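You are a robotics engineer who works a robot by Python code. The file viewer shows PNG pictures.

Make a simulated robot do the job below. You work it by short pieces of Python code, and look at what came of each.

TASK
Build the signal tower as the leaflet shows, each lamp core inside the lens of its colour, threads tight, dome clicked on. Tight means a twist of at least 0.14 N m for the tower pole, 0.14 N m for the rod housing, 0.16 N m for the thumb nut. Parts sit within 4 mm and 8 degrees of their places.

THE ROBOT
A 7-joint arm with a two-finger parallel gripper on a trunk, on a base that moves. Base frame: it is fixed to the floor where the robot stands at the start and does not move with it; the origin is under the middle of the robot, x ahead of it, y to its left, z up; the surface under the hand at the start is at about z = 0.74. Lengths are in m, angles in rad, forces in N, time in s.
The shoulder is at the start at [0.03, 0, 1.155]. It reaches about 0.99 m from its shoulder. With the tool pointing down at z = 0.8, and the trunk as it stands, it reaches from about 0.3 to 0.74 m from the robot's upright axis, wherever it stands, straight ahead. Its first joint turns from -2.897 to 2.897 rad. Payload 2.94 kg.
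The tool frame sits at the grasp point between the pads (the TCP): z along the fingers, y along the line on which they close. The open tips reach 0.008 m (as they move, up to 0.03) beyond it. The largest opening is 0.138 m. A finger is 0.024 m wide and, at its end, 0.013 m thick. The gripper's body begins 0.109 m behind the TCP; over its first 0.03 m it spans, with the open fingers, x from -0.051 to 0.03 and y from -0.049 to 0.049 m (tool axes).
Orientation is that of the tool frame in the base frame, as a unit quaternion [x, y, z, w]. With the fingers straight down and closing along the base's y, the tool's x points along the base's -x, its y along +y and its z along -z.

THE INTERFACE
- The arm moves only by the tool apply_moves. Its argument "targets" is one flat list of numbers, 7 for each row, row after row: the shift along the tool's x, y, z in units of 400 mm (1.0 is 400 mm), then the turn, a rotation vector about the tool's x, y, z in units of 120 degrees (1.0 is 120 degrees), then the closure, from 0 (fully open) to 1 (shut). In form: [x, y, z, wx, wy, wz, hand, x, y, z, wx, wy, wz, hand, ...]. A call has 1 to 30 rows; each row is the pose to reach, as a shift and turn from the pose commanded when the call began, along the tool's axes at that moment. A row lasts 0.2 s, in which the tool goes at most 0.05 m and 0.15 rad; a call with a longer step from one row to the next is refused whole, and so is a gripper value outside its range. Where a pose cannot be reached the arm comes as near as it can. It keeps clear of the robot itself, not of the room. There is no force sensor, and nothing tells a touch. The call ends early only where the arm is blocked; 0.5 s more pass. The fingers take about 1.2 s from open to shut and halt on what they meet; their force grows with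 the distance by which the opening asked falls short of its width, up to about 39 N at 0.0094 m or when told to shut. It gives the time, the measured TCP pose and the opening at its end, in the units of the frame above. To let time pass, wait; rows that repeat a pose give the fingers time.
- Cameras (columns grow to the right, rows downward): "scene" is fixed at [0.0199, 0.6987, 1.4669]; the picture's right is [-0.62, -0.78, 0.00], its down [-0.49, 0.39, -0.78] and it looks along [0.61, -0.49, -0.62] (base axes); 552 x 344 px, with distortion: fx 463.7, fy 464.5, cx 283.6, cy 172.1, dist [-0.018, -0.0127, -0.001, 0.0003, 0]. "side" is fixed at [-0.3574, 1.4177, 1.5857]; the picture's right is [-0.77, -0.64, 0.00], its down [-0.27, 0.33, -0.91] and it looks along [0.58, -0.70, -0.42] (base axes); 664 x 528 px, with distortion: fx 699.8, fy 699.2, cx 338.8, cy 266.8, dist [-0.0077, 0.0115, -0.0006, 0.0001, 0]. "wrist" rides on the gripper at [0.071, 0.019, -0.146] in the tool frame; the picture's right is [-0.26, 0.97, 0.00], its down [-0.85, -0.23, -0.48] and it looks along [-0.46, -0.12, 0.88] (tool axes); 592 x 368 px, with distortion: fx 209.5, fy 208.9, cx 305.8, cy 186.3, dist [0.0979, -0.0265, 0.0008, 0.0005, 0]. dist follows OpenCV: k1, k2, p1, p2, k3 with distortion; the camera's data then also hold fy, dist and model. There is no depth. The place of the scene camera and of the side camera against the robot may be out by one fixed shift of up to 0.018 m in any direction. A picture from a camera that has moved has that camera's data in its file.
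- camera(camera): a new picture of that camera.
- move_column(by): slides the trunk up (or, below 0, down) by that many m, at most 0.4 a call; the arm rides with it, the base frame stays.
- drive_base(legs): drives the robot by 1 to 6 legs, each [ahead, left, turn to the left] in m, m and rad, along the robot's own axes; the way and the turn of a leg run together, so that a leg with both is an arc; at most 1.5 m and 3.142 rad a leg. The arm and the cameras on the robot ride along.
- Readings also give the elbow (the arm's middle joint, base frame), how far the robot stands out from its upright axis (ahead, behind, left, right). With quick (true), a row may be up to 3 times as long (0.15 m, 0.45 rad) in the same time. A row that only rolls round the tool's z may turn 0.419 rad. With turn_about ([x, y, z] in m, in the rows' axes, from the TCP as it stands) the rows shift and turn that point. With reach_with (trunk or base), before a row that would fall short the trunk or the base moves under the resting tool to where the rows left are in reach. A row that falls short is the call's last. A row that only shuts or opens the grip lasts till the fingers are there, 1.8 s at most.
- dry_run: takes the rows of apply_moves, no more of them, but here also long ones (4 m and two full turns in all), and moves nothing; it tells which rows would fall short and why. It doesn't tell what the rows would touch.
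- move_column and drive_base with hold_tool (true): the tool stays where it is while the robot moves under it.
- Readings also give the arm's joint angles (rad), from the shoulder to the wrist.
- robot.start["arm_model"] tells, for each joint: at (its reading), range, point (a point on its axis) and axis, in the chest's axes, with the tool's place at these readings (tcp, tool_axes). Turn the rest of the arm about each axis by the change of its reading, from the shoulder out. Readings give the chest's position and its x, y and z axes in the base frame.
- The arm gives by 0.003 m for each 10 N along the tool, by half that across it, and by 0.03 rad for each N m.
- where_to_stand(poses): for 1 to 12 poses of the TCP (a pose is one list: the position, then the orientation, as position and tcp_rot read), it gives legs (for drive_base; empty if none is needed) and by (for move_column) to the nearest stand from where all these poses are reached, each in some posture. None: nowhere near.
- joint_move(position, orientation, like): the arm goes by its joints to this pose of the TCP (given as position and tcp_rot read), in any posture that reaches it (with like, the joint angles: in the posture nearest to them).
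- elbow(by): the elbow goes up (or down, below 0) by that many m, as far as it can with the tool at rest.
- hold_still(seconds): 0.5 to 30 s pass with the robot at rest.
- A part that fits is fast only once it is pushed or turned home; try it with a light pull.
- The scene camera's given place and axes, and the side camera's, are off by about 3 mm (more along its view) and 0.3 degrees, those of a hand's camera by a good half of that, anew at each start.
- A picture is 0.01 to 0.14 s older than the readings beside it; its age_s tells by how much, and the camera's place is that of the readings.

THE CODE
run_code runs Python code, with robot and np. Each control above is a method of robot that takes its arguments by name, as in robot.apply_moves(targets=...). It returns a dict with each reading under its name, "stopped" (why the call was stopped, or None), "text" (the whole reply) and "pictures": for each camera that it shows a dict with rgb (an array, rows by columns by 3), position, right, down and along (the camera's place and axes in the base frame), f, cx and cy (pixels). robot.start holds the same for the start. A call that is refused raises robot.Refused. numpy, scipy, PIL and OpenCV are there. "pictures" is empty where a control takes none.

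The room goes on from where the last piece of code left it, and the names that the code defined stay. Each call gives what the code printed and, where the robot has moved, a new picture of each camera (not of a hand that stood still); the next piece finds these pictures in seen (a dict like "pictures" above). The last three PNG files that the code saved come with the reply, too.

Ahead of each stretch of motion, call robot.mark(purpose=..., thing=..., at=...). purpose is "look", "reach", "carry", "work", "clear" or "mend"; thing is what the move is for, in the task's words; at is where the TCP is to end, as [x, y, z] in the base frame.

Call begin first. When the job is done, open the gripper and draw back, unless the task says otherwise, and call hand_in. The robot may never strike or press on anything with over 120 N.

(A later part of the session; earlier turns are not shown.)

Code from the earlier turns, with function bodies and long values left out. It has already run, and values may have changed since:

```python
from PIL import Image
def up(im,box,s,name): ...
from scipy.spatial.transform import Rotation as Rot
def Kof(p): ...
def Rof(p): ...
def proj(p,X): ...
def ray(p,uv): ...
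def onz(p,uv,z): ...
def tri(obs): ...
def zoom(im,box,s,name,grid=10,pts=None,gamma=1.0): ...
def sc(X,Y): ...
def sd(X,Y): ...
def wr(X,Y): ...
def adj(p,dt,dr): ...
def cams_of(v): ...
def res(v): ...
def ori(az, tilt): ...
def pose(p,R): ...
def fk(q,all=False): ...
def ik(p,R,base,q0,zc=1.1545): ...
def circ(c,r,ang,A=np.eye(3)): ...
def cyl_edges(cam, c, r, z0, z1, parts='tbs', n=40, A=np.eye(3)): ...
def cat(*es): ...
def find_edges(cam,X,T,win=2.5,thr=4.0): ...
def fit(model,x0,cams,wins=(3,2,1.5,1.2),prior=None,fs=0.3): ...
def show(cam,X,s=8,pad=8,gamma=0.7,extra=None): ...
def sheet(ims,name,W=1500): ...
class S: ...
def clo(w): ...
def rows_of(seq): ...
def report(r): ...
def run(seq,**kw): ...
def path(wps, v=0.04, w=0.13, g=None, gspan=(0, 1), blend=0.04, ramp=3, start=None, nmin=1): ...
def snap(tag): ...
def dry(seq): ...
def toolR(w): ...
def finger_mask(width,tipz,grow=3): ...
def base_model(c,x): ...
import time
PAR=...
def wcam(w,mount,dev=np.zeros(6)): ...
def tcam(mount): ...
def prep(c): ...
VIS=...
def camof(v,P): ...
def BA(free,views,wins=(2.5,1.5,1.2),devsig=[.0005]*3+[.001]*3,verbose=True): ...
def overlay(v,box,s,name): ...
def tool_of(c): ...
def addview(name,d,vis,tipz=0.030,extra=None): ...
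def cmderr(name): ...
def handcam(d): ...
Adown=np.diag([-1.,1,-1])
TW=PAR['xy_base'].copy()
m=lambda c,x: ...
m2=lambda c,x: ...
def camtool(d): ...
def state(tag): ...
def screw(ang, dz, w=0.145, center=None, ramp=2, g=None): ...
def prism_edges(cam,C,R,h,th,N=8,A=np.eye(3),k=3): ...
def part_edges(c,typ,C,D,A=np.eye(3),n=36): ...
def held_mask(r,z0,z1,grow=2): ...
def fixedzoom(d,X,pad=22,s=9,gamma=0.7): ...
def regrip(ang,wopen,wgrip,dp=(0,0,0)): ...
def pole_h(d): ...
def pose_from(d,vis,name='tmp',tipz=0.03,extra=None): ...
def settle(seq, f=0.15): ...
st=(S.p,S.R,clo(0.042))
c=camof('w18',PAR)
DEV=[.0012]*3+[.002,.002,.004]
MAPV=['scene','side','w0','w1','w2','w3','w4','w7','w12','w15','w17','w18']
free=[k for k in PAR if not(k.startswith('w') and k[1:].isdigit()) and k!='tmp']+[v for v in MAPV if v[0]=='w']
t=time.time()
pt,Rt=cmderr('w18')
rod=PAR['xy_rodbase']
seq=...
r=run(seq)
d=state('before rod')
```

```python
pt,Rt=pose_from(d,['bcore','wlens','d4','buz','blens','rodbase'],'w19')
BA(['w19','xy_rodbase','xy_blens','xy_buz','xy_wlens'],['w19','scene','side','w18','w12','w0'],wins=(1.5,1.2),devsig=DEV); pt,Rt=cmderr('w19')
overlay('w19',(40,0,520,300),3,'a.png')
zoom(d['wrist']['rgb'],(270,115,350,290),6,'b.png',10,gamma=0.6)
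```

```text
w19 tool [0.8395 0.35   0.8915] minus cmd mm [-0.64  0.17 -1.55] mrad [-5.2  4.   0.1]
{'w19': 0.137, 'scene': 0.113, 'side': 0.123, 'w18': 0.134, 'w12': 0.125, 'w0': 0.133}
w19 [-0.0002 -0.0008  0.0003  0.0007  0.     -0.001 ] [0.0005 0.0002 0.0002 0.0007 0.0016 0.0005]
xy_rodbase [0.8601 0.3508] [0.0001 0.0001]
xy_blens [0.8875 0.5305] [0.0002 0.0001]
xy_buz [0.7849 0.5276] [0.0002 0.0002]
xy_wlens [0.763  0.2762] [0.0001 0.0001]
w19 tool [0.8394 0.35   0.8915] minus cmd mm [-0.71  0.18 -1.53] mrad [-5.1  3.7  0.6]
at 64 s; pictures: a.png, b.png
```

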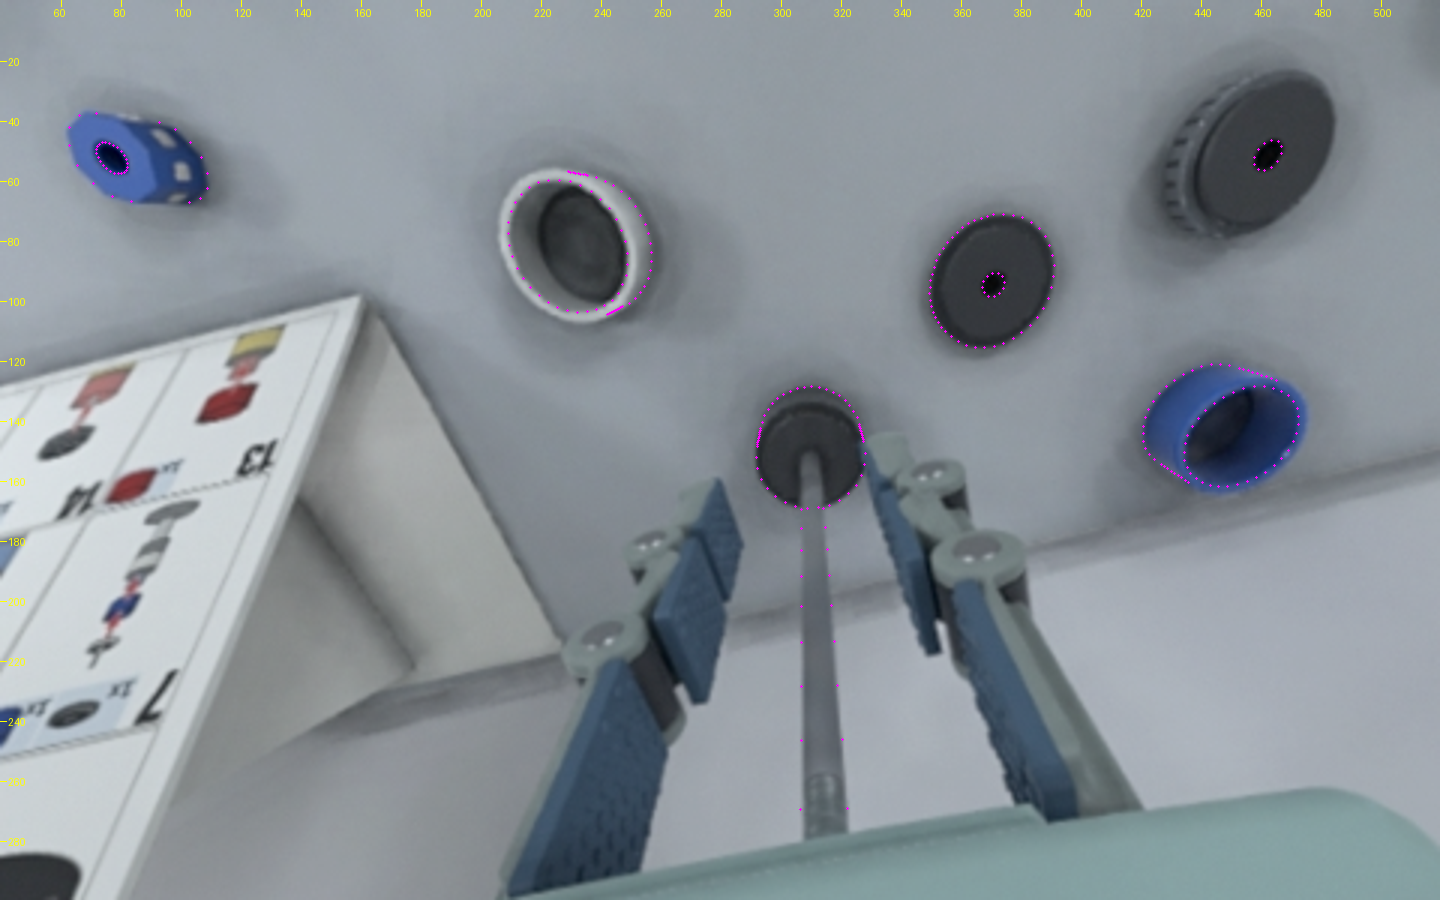

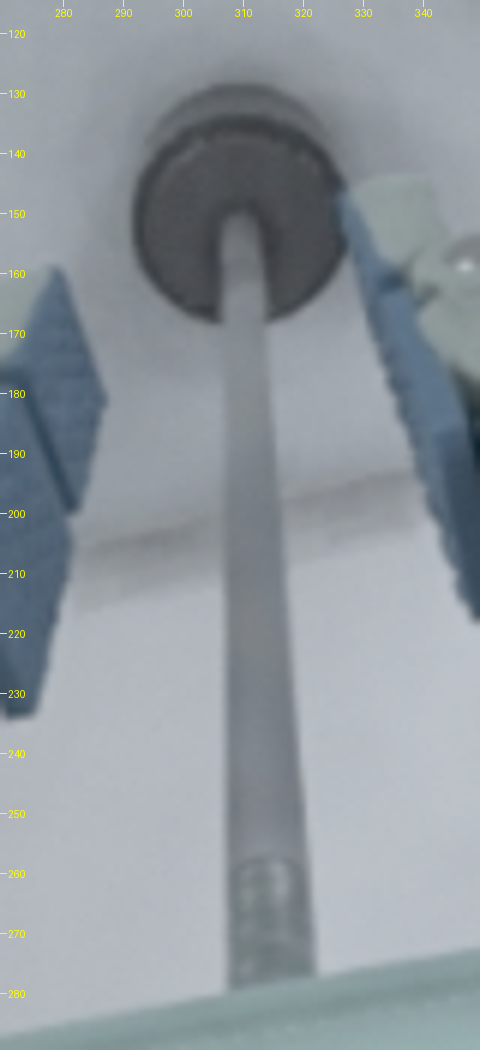

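```python
tgt=S.p+np.r_[PAR['xy_rodbase']-pt[:2],0]
seq=path([(tgt,S.R)],v=0.01,g=clo(0.026),ramp=2); seq+=[(tgt,S.R,1.0)]
r=run(seq); d=state('rod gripped')
pt,Rt=pose_from(d,['bcore','wlens','d4','buz','blens'],'w20')
zoom(d['wrist']['rgb'],(260,110,360,290),6,'b.png',10,gamma=0.6)
```

```text
t 66.2 stop None pos [0.859  0.3482 0.8927] err mm [-1.8 -2.5 -0.3] rot err mrad [0.  0.  2.2] w 0.0081 q [-0.133, 1.189, -0.099, 0.75, 0.098, 1.208, -0.014] chest [0.1468, 0.2845, 1.1548]
rod gripped cam-tool [0.8602 0.351  0.892 ] minus cmd mm [-0.57  0.31 -0.97] mrad [0.1 2.3 1.9]
w20 tool [0.8604 0.3506 0.8928] minus cmd mm [-0.38 -0.02 -0.23] mrad [-0.4  1.6  0.4]
at 66 s; pictures: scene, wrist, side, b.png
```

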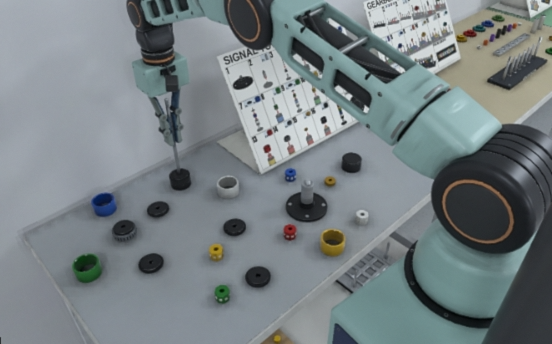

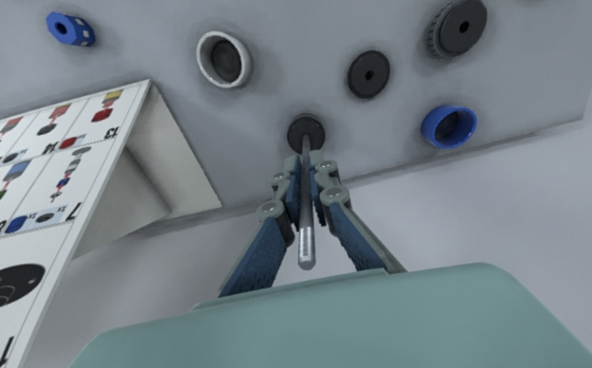

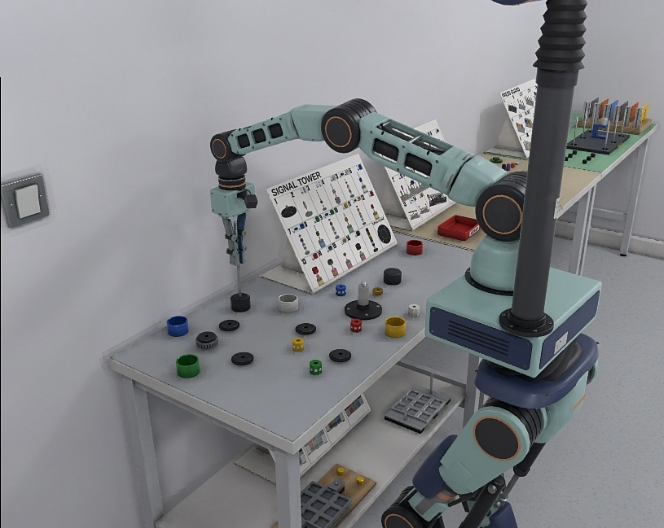

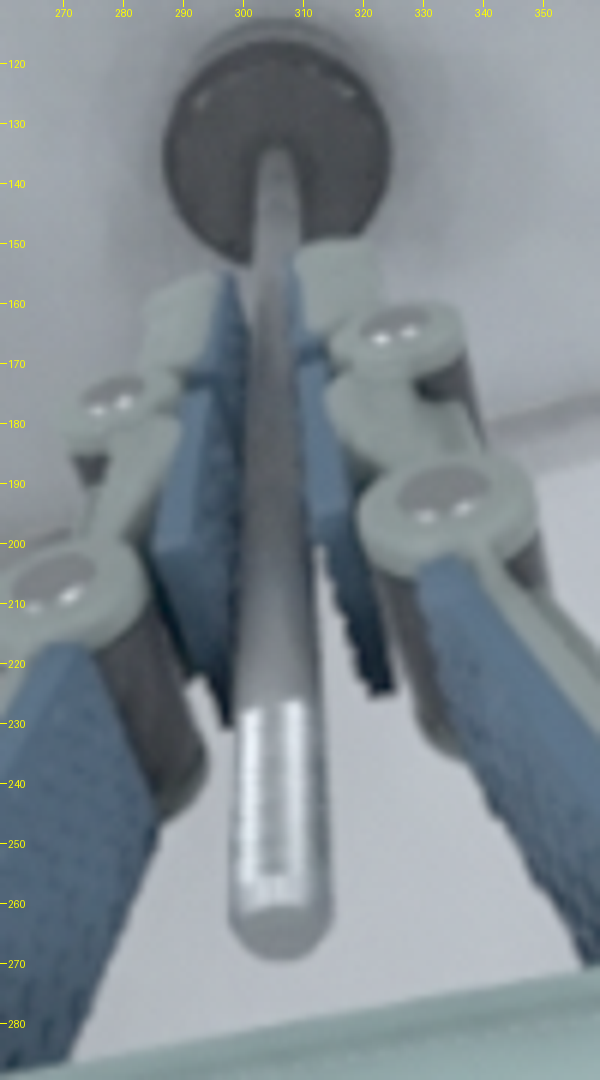

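```python
t=handcam(d)
m=lambda c,x: cat(cyl_edges(c,[x[0],x[1],0],x[2],0.02,x[3],'s',40,Adown),cyl_edges(c,[x[0],x[1],0],x[4],0,x[3]+0.001,'t',24,Adown))
x,inf=fit(m,[0.0,0,.004,.08,.0032],[t],wins=(3,2,1.2),prior=[.0003,.001,.001,.005,.001]);print(x,inf['mad'],'rod top above table',pt[2]+x[3]+0.001-PAR['zt'][0])
show(t,m(t,x)[0],8,8).save('b.png')
TW=PAR['xy_base'].copy()
robot.mark(purpose='carry',thing='rod housing',at=[*map(float,TW),0.97])
seq=settle(path([(S.p+[-0.004,-0.002,0.045],ori(14,0)),(S.p+[-0.06,-0.035,0.095],ori(45,0)),([*(TW+[0.006,0.004]),1.0],ori(163,0)),([*TW,0.9815],ori(165,0))],v=0.035,w=0.14,blend=0.03),0.1)
print(len(seq)); dry(seq)
r=run(seq); d=state('housing over pole')
```

```text
[-0.      0.0001  0.0039  0.0805  0.0029] 0.10329028297032944 rod top above table 0.23671621397734044
24
every row is in reach
t 71.6 stop None pos [0.6063 0.1645 0.9799] err mm [-0.5 -0.4 -1.6] rot err mrad [0.5 4.  5.2] w 0.0081 q [0.684, 0.443, 0.499, 1.943, -0.283, 0.829, -2.918] chest [0.147, 0.2845, 1.1548]
housing over pole cam-tool [0.6061 0.1648 0.9817] minus cmd mm [-0.69 -0.19  0.16] mrad [1.  3.5 5.2]
at 72 s; pictures: scene, wrist, side, b.png
```

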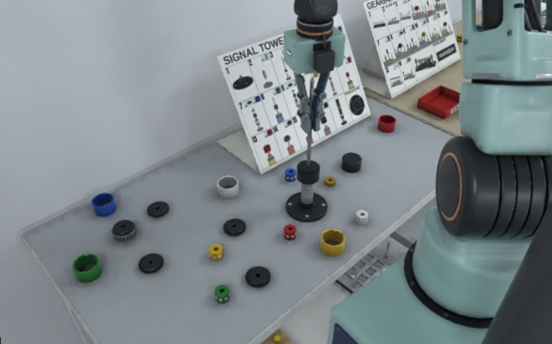

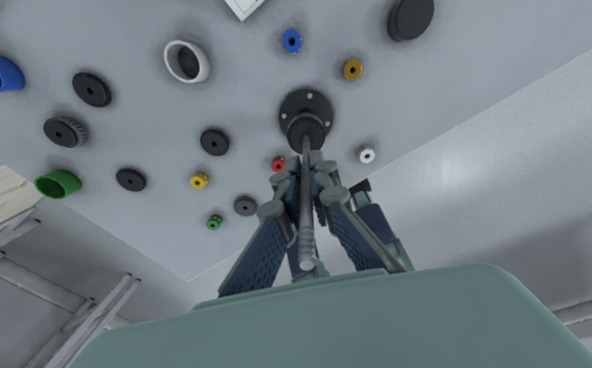

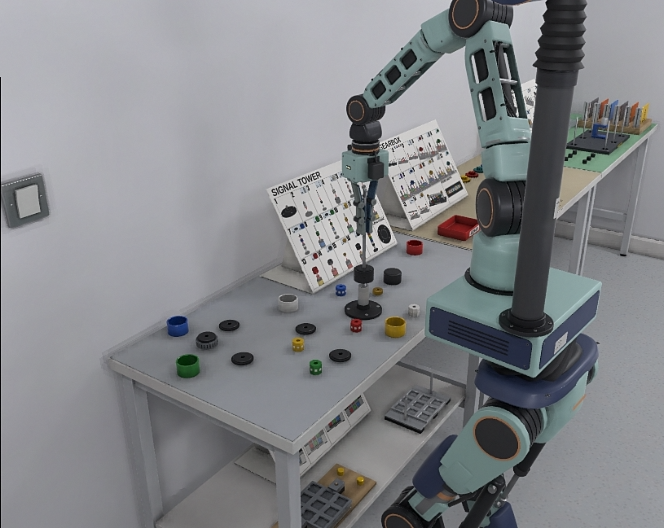

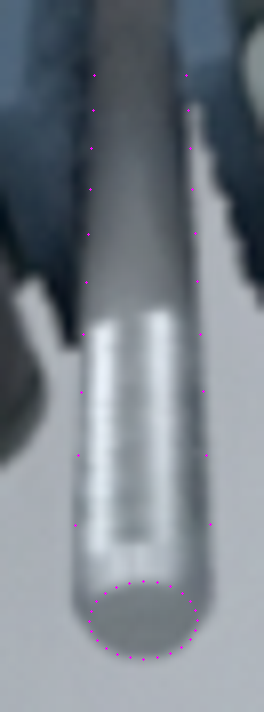

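```python
VC=['nut','bcore','d1','base','wcore','dome','ycore','gcore','wlens','d3','d4','buz','glens']
HH=held_mask(.025,.12,.157)|held_mask(.005,-.085,.13)
pt,Rt=pose_from(d,VC,'w21',extra=HH)
def fcams(d): return [dict(camof(v,PAR),rgb=d[v]['rgb'],_f=None) for v in('scene','side')]
cw=camof('w21',PAR); cw['mask']=finger_mask(.008,.03,1)
zb=pt[2]-0.1552
mh=lambda c,x: cyl_edges(c,[x[0],x[1],x[2]],x[3],0,0.030,'fbs',60)
print('predicted',pt+Rt.apply([0,0,0.1552])-np.r_[TW,0])
for cams in([cw],fcams(d),[cw]+fcams(d)):
    x,inf=fit(mh,[*TW,zb,.0243],cams,wins=(2,1.5,1.2),prior=[.003,.003,.0005,.0005]);print(x-np.r_[TW,0,0],inf['mad'],inf['sd'])
pe=lambda c: cyl_edges(c,[*TW,PAR['zt'][0]+.0232],.0135,0,.049,'bs')[0]
sheet([show(c,np.vstack([mh(c,x)[0],pe(c)]),11,8) for c in [cw]+fcams(d)],'a.png')
```

```text
w21 tool [0.6065 0.165  0.9821] minus cmd mm [-0.25  0.1   0.57] mrad [0.8 2.7 0.1]
predicted [-0.0007  0.0002  0.8269]
[-0.0001 -0.      0.8269  0.0247] 0.17465218216608322 [0.0002 0.0001 0.0005 0.0001]
[ 0.0002 -0.0002  0.8272  0.024 ] 0.1226052214129569 [0.0004 0.0004 0.0004 0.0001]
[ 0.0003 -0.0004  0.8271  0.0241] 0.14918692339833461 [0.0001 0.0001 0.0001 0.0001]
at 72 s; pictures: a.png
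```

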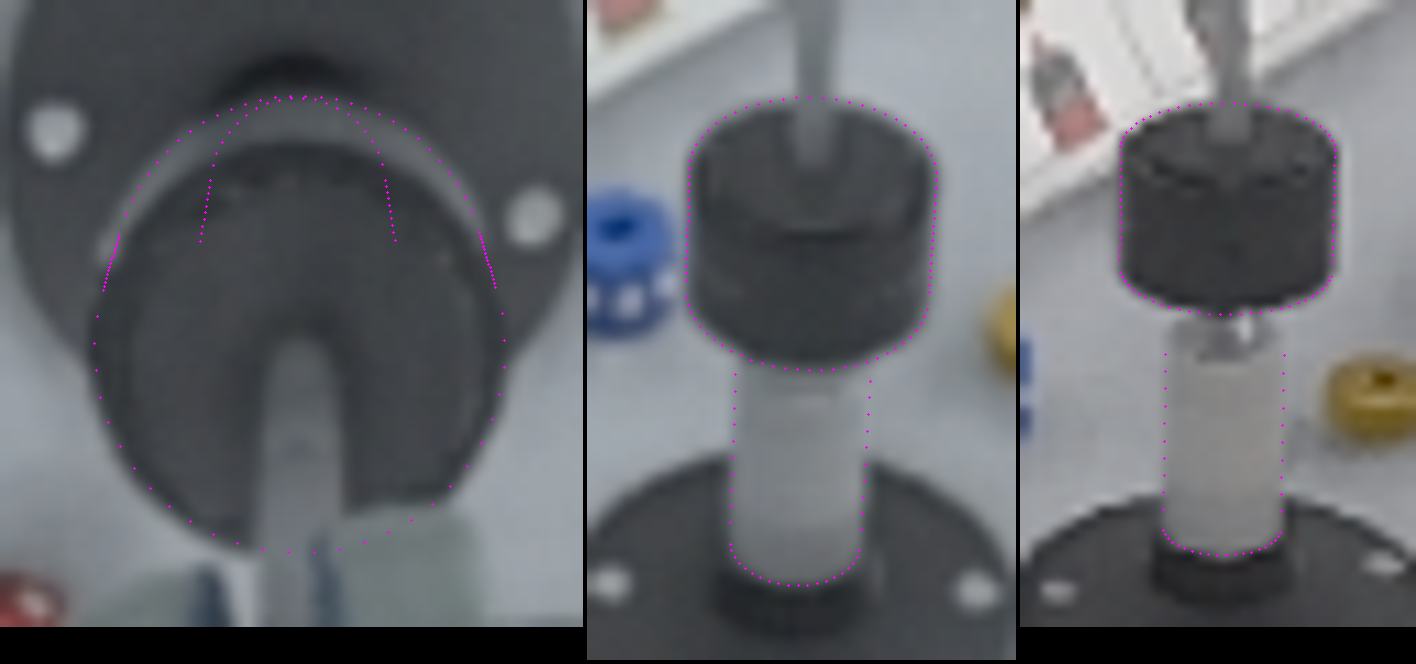

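```python
def hous_h(d):
    x,inf=fit(lambda c,x: cyl_edges(c,[x[0],x[1],x[2]],.024,0,0.030,'fbs',60),[*TW,S.hz],fcams(d),wins=(3,2,1.5,1.2),prior=[.0005,.0005,.01]); S.hz=x[2]
    print('housing off mm',np.round((x[:2]-TW)*1e3,1),'bottom z',round(x[2],4),round(inf['mad'],2)); return x
r=run(path([(S.p+[0,0,-0.0115],S.R)],v=0.004,ramp=2)); d=state('housing on stud'); S.hz=0.817; x=hous_h(d)
```

```text
t 72.6 stop None pos [0.6052 0.1638 0.9696] err mm [-1.6 -1.1 -0.4] rot err mrad [4.7 5.4 3.2] w 0.0081 q [0.681, 0.466, 0.492, 1.948, -0.293, 0.803, -2.911] chest [0.1473, 0.2877, 1.1541]
housing on stud cam-tool [0.6062 0.1646 0.971 ] minus cmd mm [-0.55 -0.34  0.99] mrad [4.6 1.9 4.8]
housing off mm [ 0.6 -0.9] bottom z 0.8163 0.14
at 73 s; pictures: scene, wrist, side
```

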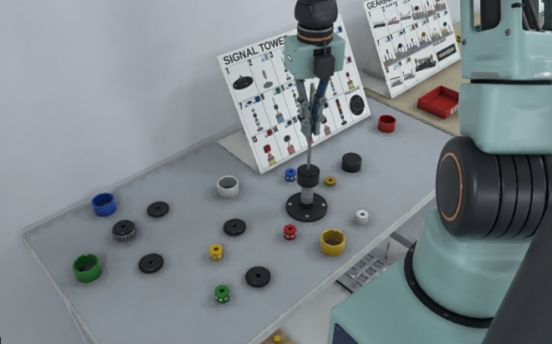

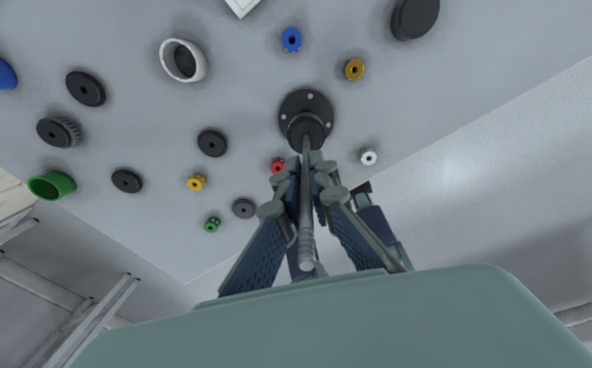

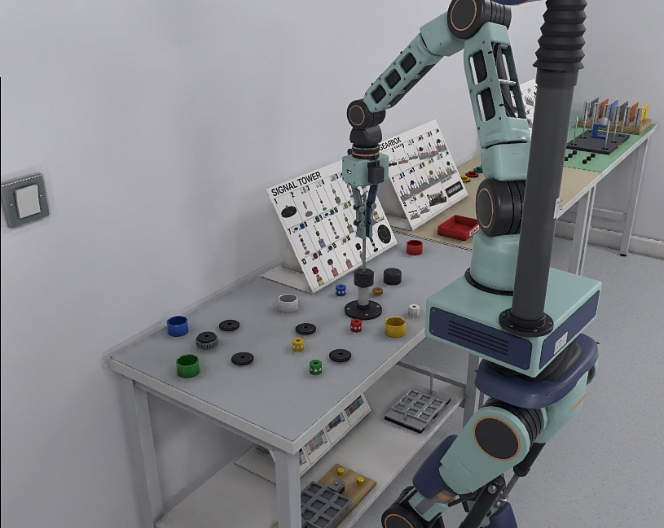

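```python
robot.mark(purpose='work',thing='rod housing',at=[*map(float,TW),0.966])
seq=screw(np.deg2rad(60),0.004,ramp=1.5)
r=run(seq+[(p+[0,0,-0.004],Rot.from_euler('z',-60,degrees=True)*R,g) for p,R,g in screw(np.deg2rad(120),0,w=0.25,ramp=1.3)]); d=state('housing half turn'); x=hous_h(d)
r=run(screw(np.deg2rad(175),0,w=0.3)); d=state('housing 1 turn'); x=hous_h(d); print(r['text'])
```

```text
t 76.3 stop None pos [0.6054 0.1621 0.9701] err mm [-1.4 -2.8  4.1] rot err mrad [-0.5 -4.   3.2] w 0.0081 q [0.112, 0.428, -0.197, 1.955, 0.119, 0.768, -0.12] chest [0.147, 0.2877, 1.1541]
housing half turn cam-tool [0.607  0.1648 0.9696] minus cmd mm [ 0.2  -0.12  3.64] mrad [-0.4 -3.5  3.4]
housing off mm [ 0.2 -0.3] bottom z 0.815 0.12
t 79.0 stop None pos [0.606  0.1625 0.9684] err mm [-0.8 -2.4  2.4] rot err mrad [-1.8  2.2  4.3] w 0.0081 q [-0.438, 0.6, -0.902, 1.951, 0.606, 0.888, 2.529] chest [0.147, 0.2879, 1.154]
housing 1 turn cam-tool [0.6062 0.1641 0.9689] minus cmd mm [-0.53 -0.85  2.85] mrad [-1.4 -0.   3.3]
housing off mm [ 0.3 -0.2] bottom z 0.8143 0.12
time: 79.0
position: [0.606, 0.1625, 0.9684]
tcp_rot: [0.996, -0.085, -0.001, 0.001]
gripper_width: 0.0081
joint angles: [-0.438, 0.6, -0.902, 1.951, 0.606, 0.888, 2.529]
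elbow: [0.3888, 0.3537, 1.4362]
joints allow a turn about the tool's z of: [0.873, -6.283]
trunk travel left (down, up): [-0.374, 0.079]
robot x, y, heading: [0.146, 0.2888, -0.005]
stands out: [0.552, 0.283, 0.283, 0.283]
chest position: [0.147, 0.2879, 1.154]
chest axes: [[1.0, -0.0031, 0.0004], [0.0031, 1.0, -0.0005], [-0.0004, 0.0005, 1.0]]
at 79 s; pictures: scene, wrist, side
```

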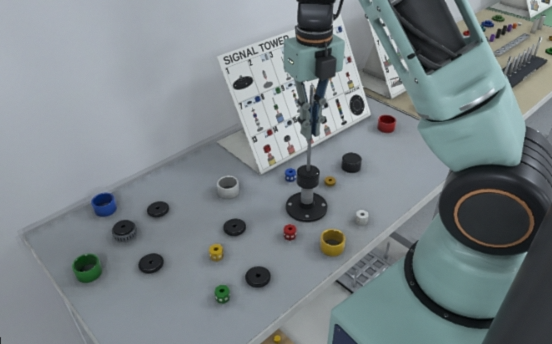

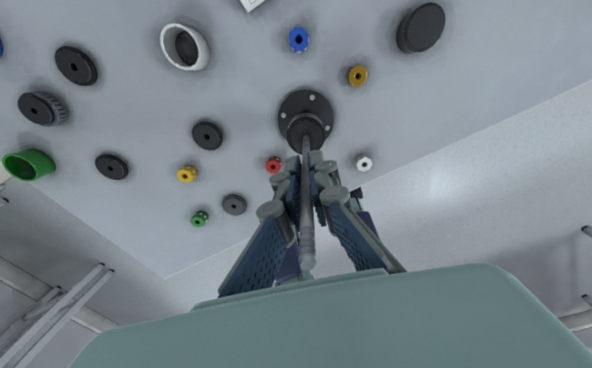

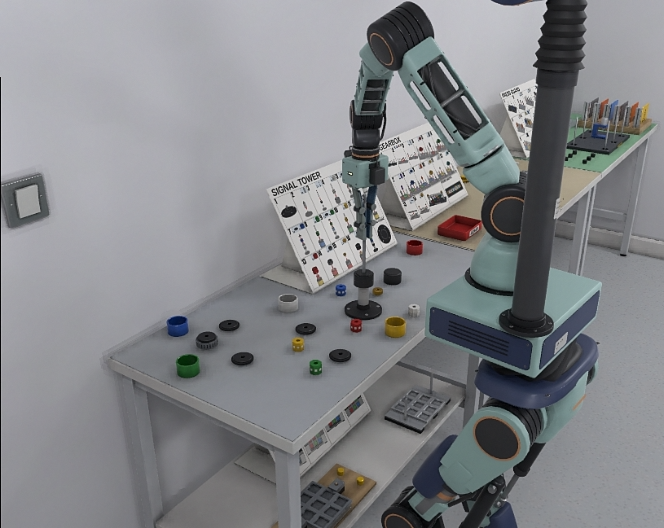

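```python
r=run(regrip(np.deg2rad(355),0.024,0.0))
r=run(screw(np.deg2rad(355),0,w=0.33)); d=state('housing 2 turns'); x=hous_h(d)
sheet(fixedzoom(d,[*TW,0.81],22,12),'b.png')
```

```text
t 84.4 stop None pos [0.6054 0.1615 0.9639] err mm [-1.4 -3.4 -2.1] rot err mrad [ 1.7 -2.2  5.2] w 0.0081 q [0.686, 0.471, 0.499, 1.958, -0.309, 0.785, -2.899] chest [0.1476, 0.2876, 1.1538]
t 88.9 stop None pos [0.6062 0.1633 0.9644] err mm [-0.6 -1.6 -1.6] rot err mrad [ 1.6 -4.2 -3.7] w 0.0081 q [-0.436, 0.607, -0.901, 1.962, 0.625, 0.876, 2.519] chest [0.1473, 0.2849, 1.1541]
housing 2 turns cam-tool [0.6057 0.1647 0.9628] minus cmd mm [-1.11 -0.27 -3.22] mrad [ 1.8 -2.7 -4.4]
housing off mm [ 0.2 -0.2] bottom z 0.8124 0.1
at 89 s; pictures: scene, wrist, side, b.png
```

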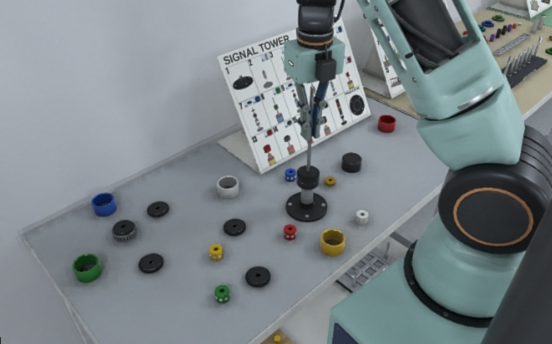

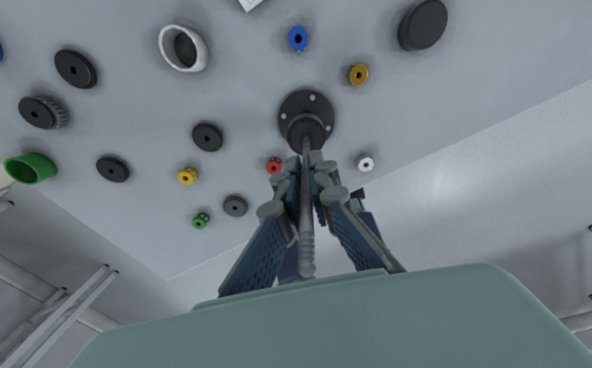

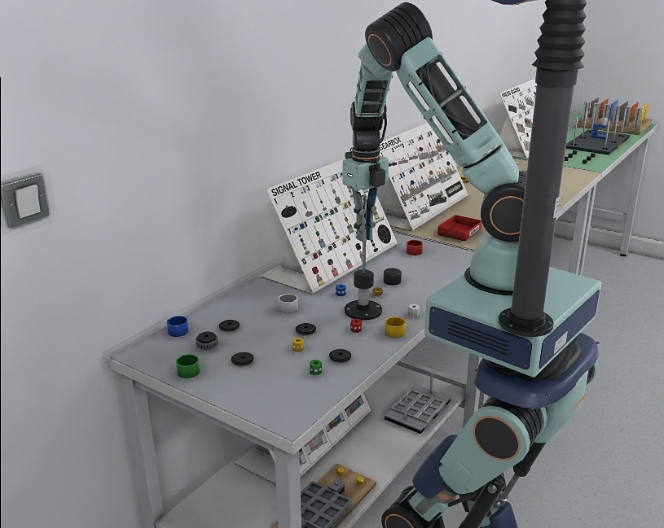

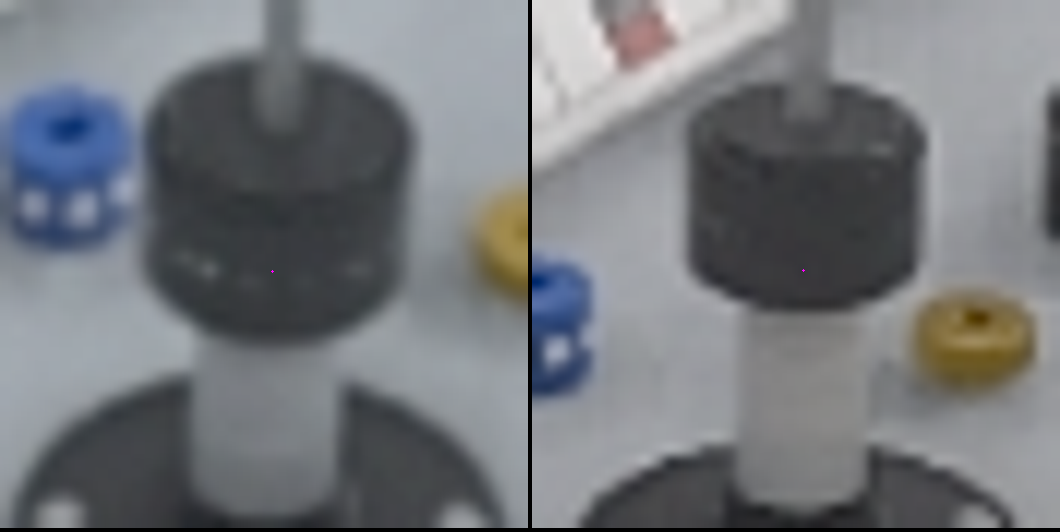

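```python
r=run(regrip(np.deg2rad(355),0.024,0.0))
r=run(screw(np.deg2rad(240),0,w=0.33)); d=state('housing 2.65 turns'); x=hous_h(d)
```

```text
t 93.8 stop None pos [0.606  0.1629 0.9661] err mm [-0.8 -2.   0.1] rot err mrad [2.5 3.7 3.2] w 0.0081 q [0.682, 0.471, 0.496, 1.953, -0.305, 0.794, -2.902] chest [0.1468, 0.2856, 1.1543]
t 97.0 stop None pos [0.6049 0.1625 0.9648] err mm [-1.9 -2.4 -1.2] rot err mrad [-0.4  2.8  4.8] w 0.0081 q [-0.072, 0.459, -0.419, 1.953, 0.26, 0.784, 0.808] chest [0.147, 0.2855, 1.1543]
housing 2.65 turns cam-tool [0.6078 0.1633 0.9662] minus cmd mm [ 1.05 -1.68  0.16] mrad [1.8 3.2 3.6]
housing off mm [ 0.2 -0.3] bottom z 0.8112 0.12
at 97 s; pictures: scene, wrist, side
```

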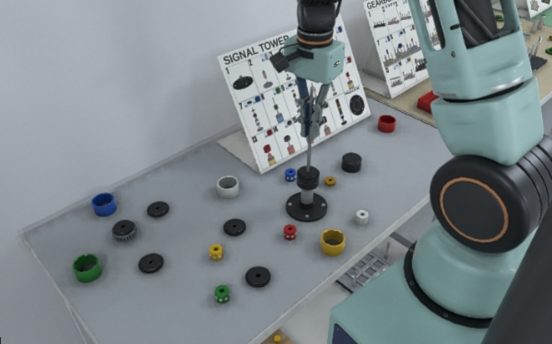

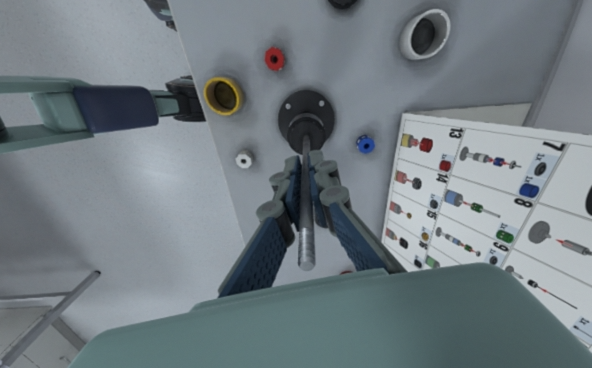

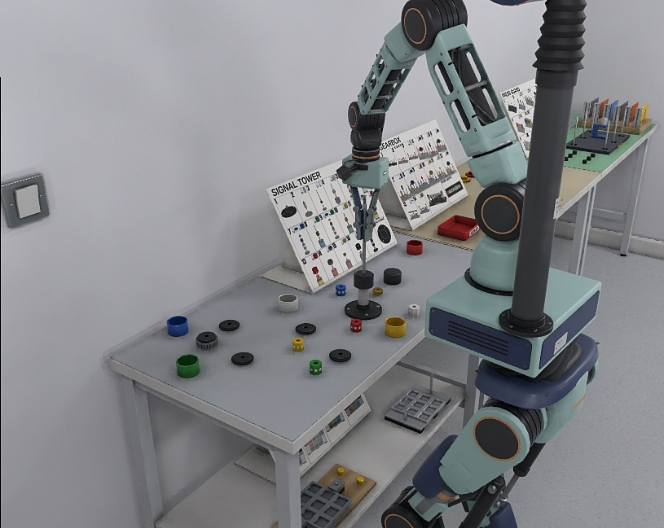

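```python
r=run(screw(np.deg2rad(75),0,w=0.3)); d=state('housing 2.85 turns'); x=hous_h(d)
z1=x[2]
if z1<0.81105:
    r=run(screw(np.deg2rad(70),0,w=0.3)); d=state('housing 3.05 turns'); x=hous_h(d)
print(r['text'])
```

```text
t 98.5 stop None pos [0.6048 0.1623 0.9644] err mm [-2.  -2.6 -1.6] rot err mrad [3.9 1.  0.3] w 0.0081 q [-0.319, 0.539, -0.742, 1.953, 0.49, 0.84, 1.925] chest [0.1469, 0.2858, 1.154]
housing 2.85 turns cam-tool [0.6057 0.163  0.965 ] minus cmd mm [-1.07 -1.91 -1.02] mrad [4.2 2.3 1. ]
housing off mm [ 0.3 -0.2] bottom z 0.8108 0.14
t 100.0 stop None pos [0.6047 0.1627 0.9645] err mm [-2.1 -2.2 -1.5] rot err mrad [0.  0.  0.2] w 0.0081 q [-0.541, 0.698, -1.063, 1.958, 0.761, 0.955, 2.93] chest [0.147, 0.2858, 1.1545]
housing 3.05 turns cam-tool [0.6062 0.1651 0.9653] minus cmd mm [-0.61  0.11 -0.74] mrad [ 0.3 -1.3  2.7]
housing off mm [ 0.6 -0.5] bottom z 0.8104 0.13
time: 100.0
position: [0.6047, 0.1627, 0.9645]
tcp_rot: [0.94, -0.342, 0.0, 0.0]
gripper_width: 0.0081
joint angles: [-0.541, 0.698, -1.063, 1.958, 0.761, 0.955, 2.93]
elbow: [0.4027, 0.3832, 1.4186]
joints allow a turn about the tool's z of: [0.349, -6.283]
trunk travel left (down, up): [-0.374, 0.079]
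robot x, y, heading: [0.146, 0.2888, -0.005]
stands out: [0.523, 0.283, 0.283, 0.283]
chest position: [0.147, 0.2858, 1.1545]
chest axes: [[1.0, -0.0031, -0.0004], [0.0031, 1.0, -0.0005], [0.0004, 0.0005, 1.0]]
at 100 s; pictures: scene, wrist, side
```

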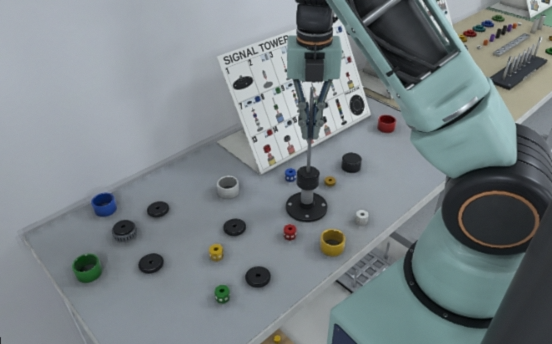

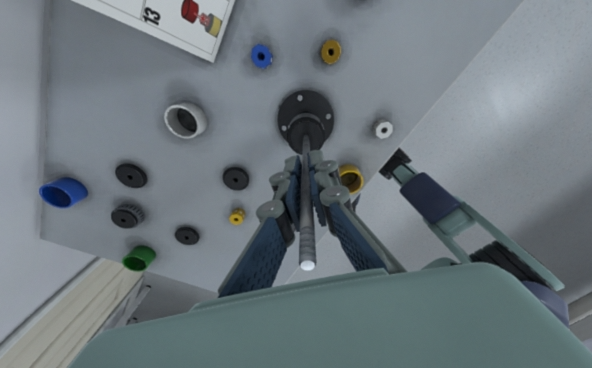

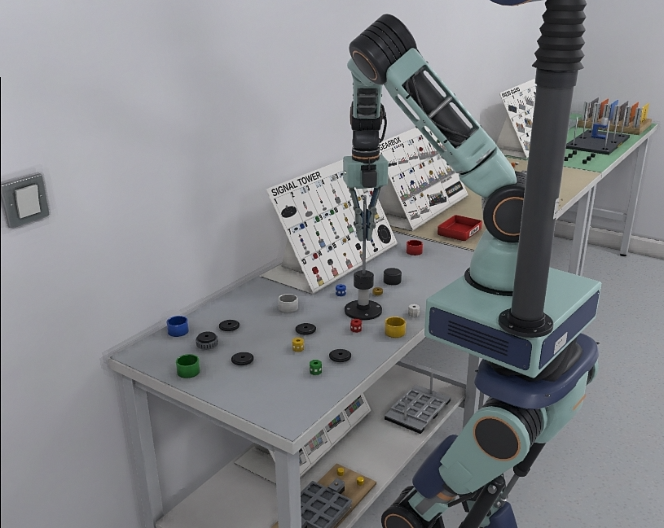

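```python
ZG=0.015; TILT=30
def at(G,R,zg=None): return np.array(G,float)-R.apply([0,0,ZG if zg is None else zg])
def gpt(p=None,R=None): return (S.p if p is None else p)+(S.R if R is None else R).apply([0,0,ZG])
RODTOP=1.0471
def boxdist(Q,lo,hi): return np.linalg.norm(np.maximum(np.maximum(np.array(lo)-Q,Q-np.array(hi)),0),axis=1)
def rod_clear(seq,top=None,zlo=0.845):
    Z=np.linspace(zlo,RODTOP if top is None else top,60); X=np.c_[TW[0]+0*Z,TW[1]+0*Z,Z]; out=[]
    for p,R,g in seq:
        Q=R.inv().apply(X-p); h=0.069*(1-g)
        body=boxdist(Q,[-.051,-.055,-.2],[.03,.055,-.109]).min(); cam=np.linalg.norm(Q-[.075,.02,-.153],axis=1).min()-0.03
        Qa=Q.copy();Qa[:,1]=np.abs(Qa[:,1]); fin=boxdist(Qa,[-.014,h,-.109],[.014,h+.03,.031]).min()
        out.append([body-.004,cam-.004,fin-.004])
    return np.round(np.min(out,0),4)
def gpath(wps,**kw):
    # a path of the grip point G (15 mm past the TCP); wps: (G,R)
    st=kw.pop('start',None); st=(S.p,S.R,S.g) if st is None else st
    seq=path(wps,start=(gpt(st[0],st[1]),st[1],st[2]),**kw)
    return [(at(G,R),R,g) for G,R,g in seq]
robot.mark(purpose='reach',thing='rod housing',at=[float(v) for v in at([*TW,0.826],ori(45,30))])
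g=clo(0.07); seq=[(S.p,S.R,clo(0.03))]+[(p,R,gg) for (p,R,_),gg in zip(screw(-np.deg2rad(245),0,w=0.41),np.linspace(clo(.03),g,12).tolist()+[g]*9)]
s2=gpath([([*TW,0.940],ori(35,22)),([*TW,0.91],ori(42,30)),([*TW,0.826],ori(45,30))],start=seq[-1],v=0.035,blend=0.02)
seq=seq+settle(s2); print(len(seq),rod_clear(seq)); dry(seq)
```

```text
23 [0.0105 0.0718 0.011 ]
every row is in reach
at 100 s; pictures: scene, wrist, side
```

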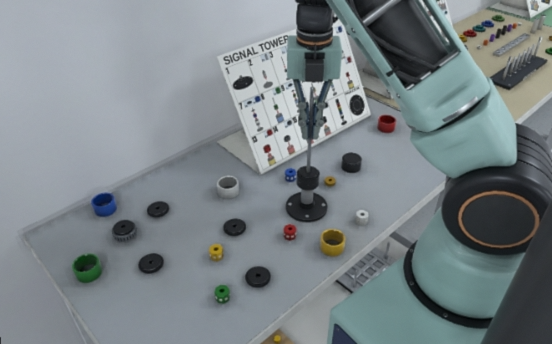

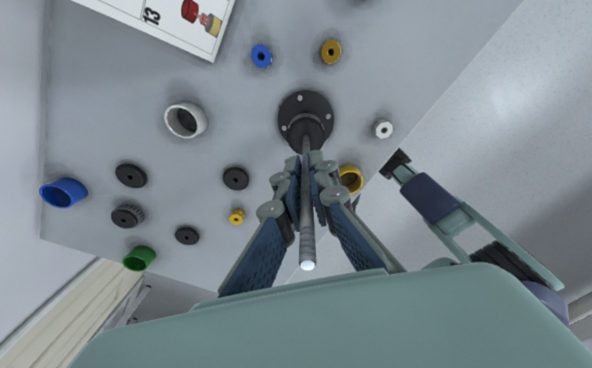

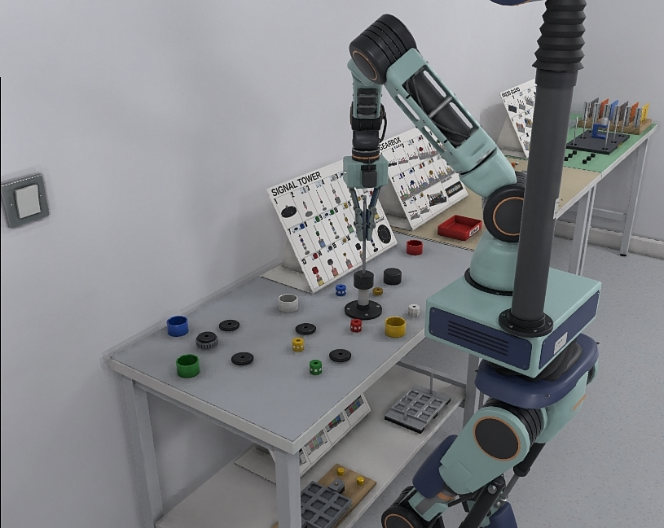

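```python
g=clo(0.07); seq=[(S.p,S.R,clo(0.03))]+[(p,R,gg) for (p,R,_),gg in zip(screw(-np.deg2rad(245),0,w=0.41),np.linspace(clo(.03),g,12).tolist()+[g]*9)]
s2=gpath([([*TW,0.949],ori(35,24)),([*TW,0.925],ori(42,30)),([*TW,0.826],ori(45,30))],start=seq[-1],v=0.035,blend=0.02)
seq=seq+settle(s2); print(len(seq),rod_clear(seq))
r=run(seq); d=state('around housing'); x=hous_h(d)
```

```text
24 [0.0138 0.0718 0.011 ]
t 105.3 stop None pos [0.6004 0.1578 0.8399] err mm [-1.1 -1.8  0.9] rot err mrad [ 4.1  2.3 -2.4] w 0.0698 q [0.984, 0.784, 0.443, 2.129, 0.785, 0.305, -2.211] chest [0.1468, 0.2854, 1.154]
around housing cam-tool [0.6    0.1586 0.8405] minus cmd mm [-1.43 -1.05  1.51] mrad [ 1.6  1.5 -0.9]
housing off mm [ 0.9 -0.8] bottom z 0.8099 0.15
at 105 s; pictures: scene, wrist, side
```

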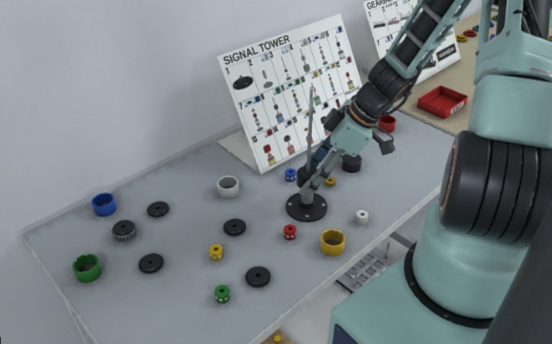

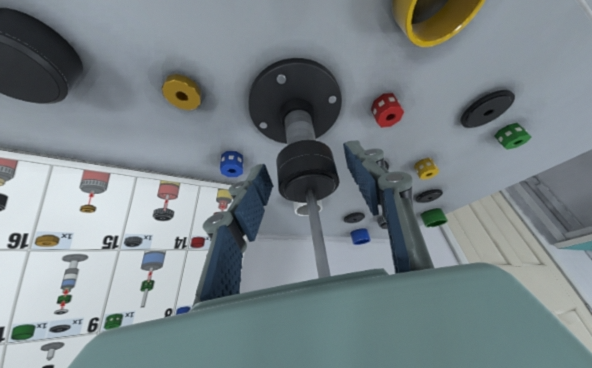

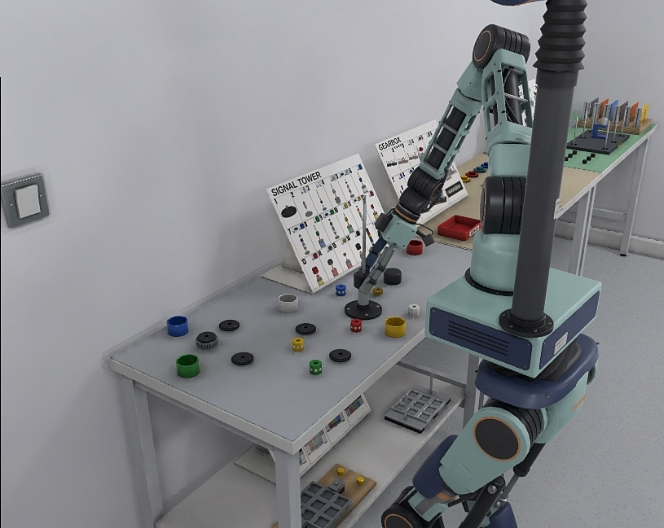

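```python
HH2=held_mask(.03,-.02,.05)
pt,Rt=pose_from(d,['nut','bcore','d1','base','dome','ycore','gcore','rcore','d2','ylens'],'w22',extra=HH2)
cw=camof('w22',PAR); cw['mask']=finger_mask(.07,.03,1)
mh=lambda c,x: cat(cyl_edges(c,[x[0],x[1],x[2]],x[3],0,x[4],'fbs',60),cyl_edges(c,[x[0],x[1],x[2]],.004,0.05,0.09,'s',60))
x,inf=fit(mh,[*TW,.8104,.0243,.030],[cw],wins=(2,1.5,1.2),prior=[.001,.001,.002,.0005,.002]);print(x-np.r_[TW,0,0,0],inf['mad'],inf['sd'])
zoom(d['wrist']['rgb'],(235,85,385,225),9,'a.png',10,proj(cw,mh(cw,x)[0]),gamma=0.6)
Image.fromarray(d['wrist']['rgb'][150:368,0:260][::-1,::-1]).resize((1300,1090),Image.LANCZOS).save('b.png')
print(rod_clear([(S.p,S.R,S.g)]))
```

```text
w22 tool [0.6    0.158  0.8395] minus cmd mm [-1.48 -1.69  0.52] mrad [ 2.1  3.  -2. ]
[0.0013 0.0009 0.8102 0.025  0.029 ] 0.07486616480522397 [0.0011 0.0008 0.0011 0.0002 0.0003]
[0.0139 0.1163 0.031 ]
at 105 s; pictures: a.png, b.png
```

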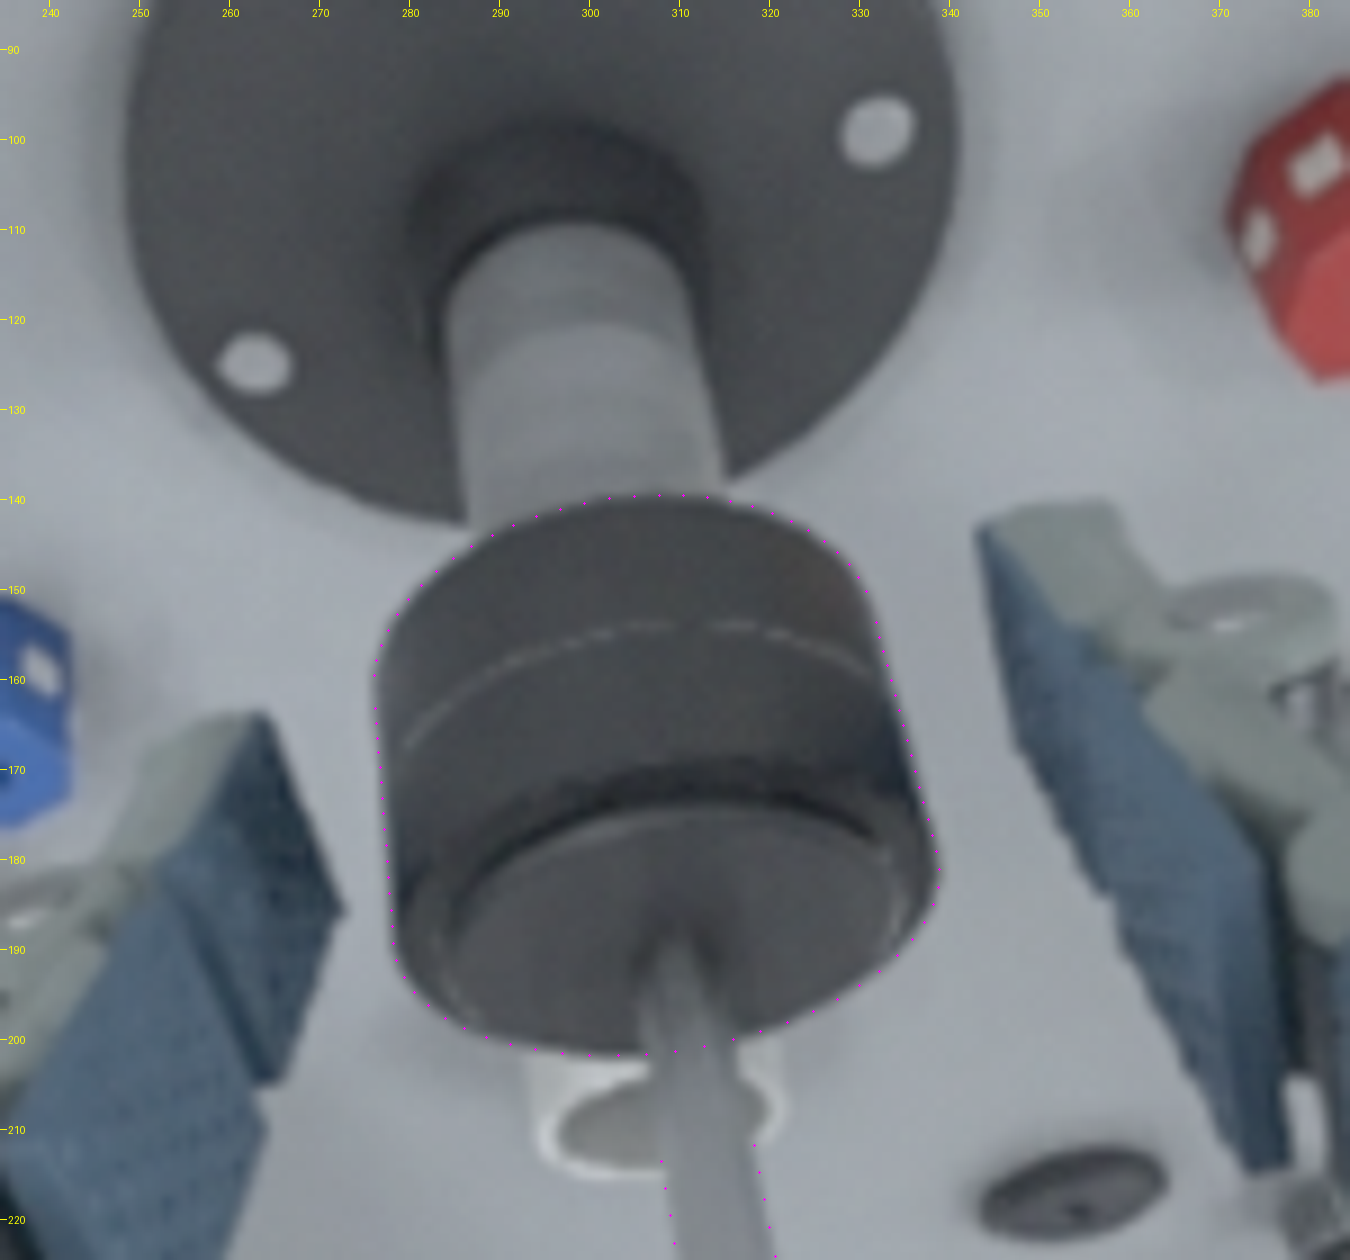

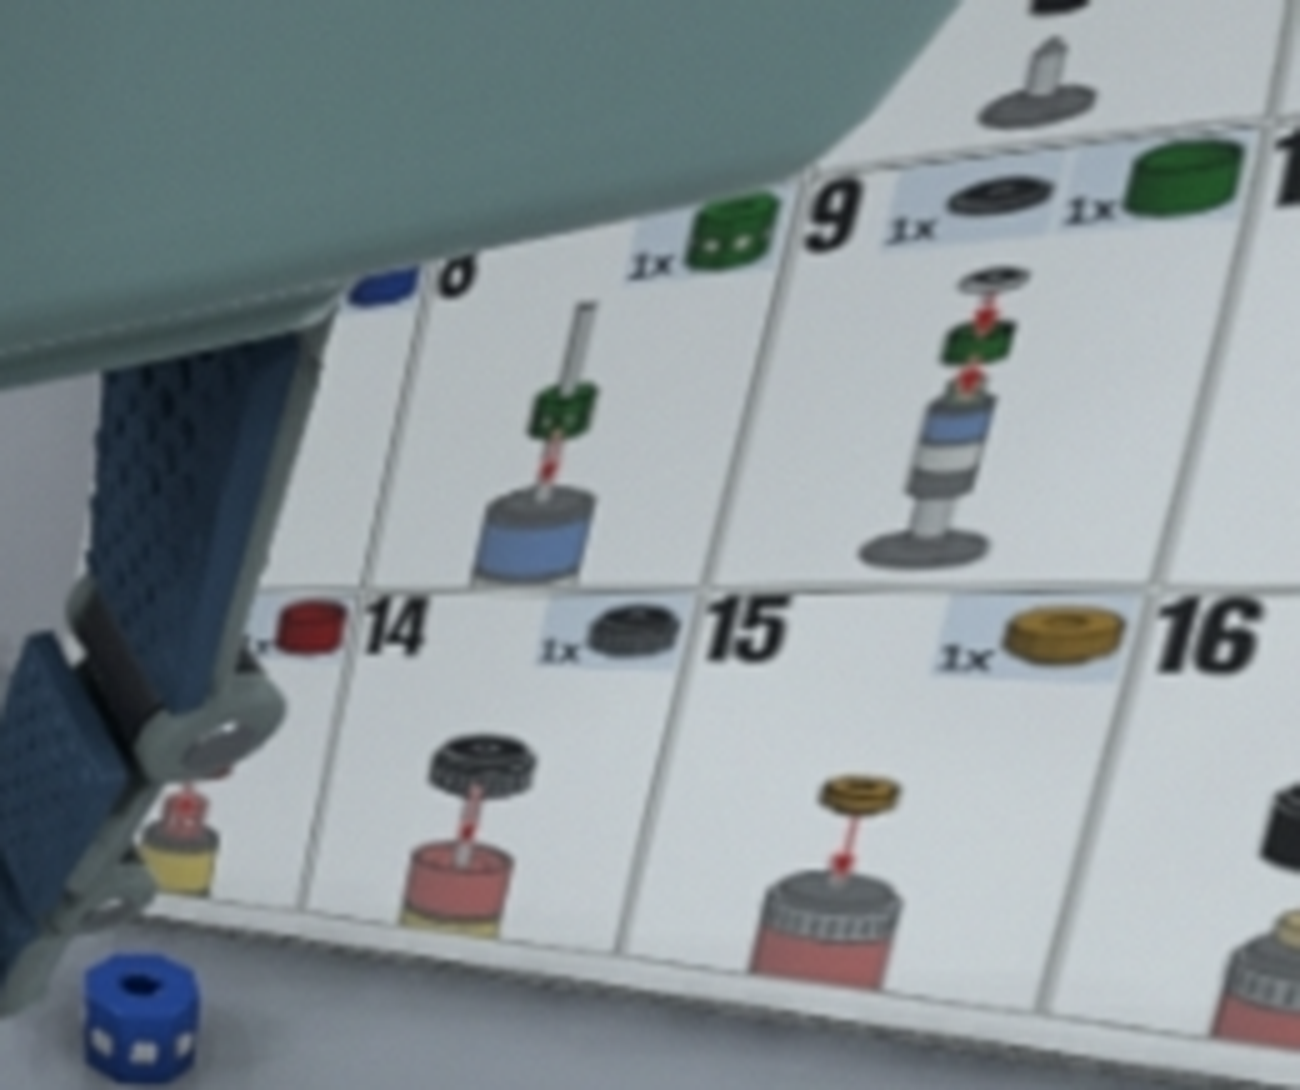

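```python
robot.mark(purpose='work',thing='rod housing',at=[float(v) for v in at([*TW,0.826],ori(10,30))])
gg=clo(0.0435)
seq=[(S.p,S.R,gg)]+settle(screw(np.deg2rad(30),0,w=0.1,center=TW,g=gg),0.05); dry(seq)
r=run(seq); d=state('housing twist 30')
pt,Rt=pose_from(d,['nut','bcore','d1','base','dome','ycore','gcore','rcore','d2','wcore'],'w23',extra=HH2)
```

```text
every row is in reach
t 107.9 stop None pos [0.5982 0.1597 0.8395] err mm [-1.3 -3.3  0.5] rot err mrad [-4.5  2.2 17.5] w 0.0495 q [1.372, 1.025, 0.96, 2.335, 0.953, -0.387, -2.084] chest [0.1468, 0.2857, 1.1547]
housing twist 30 cam-tool [0.5978 0.1631 0.8395] minus cmd mm [-1.7   0.06  0.53] mrad [-5.2  2.4 18.8]
w23 tool [0.5978 0.1623 0.8395] minus cmd mm [-1.73 -0.73  0.52] mrad [-4.5  2.5 19.8]
at 108 s; pictures: scene, wrist, side
```

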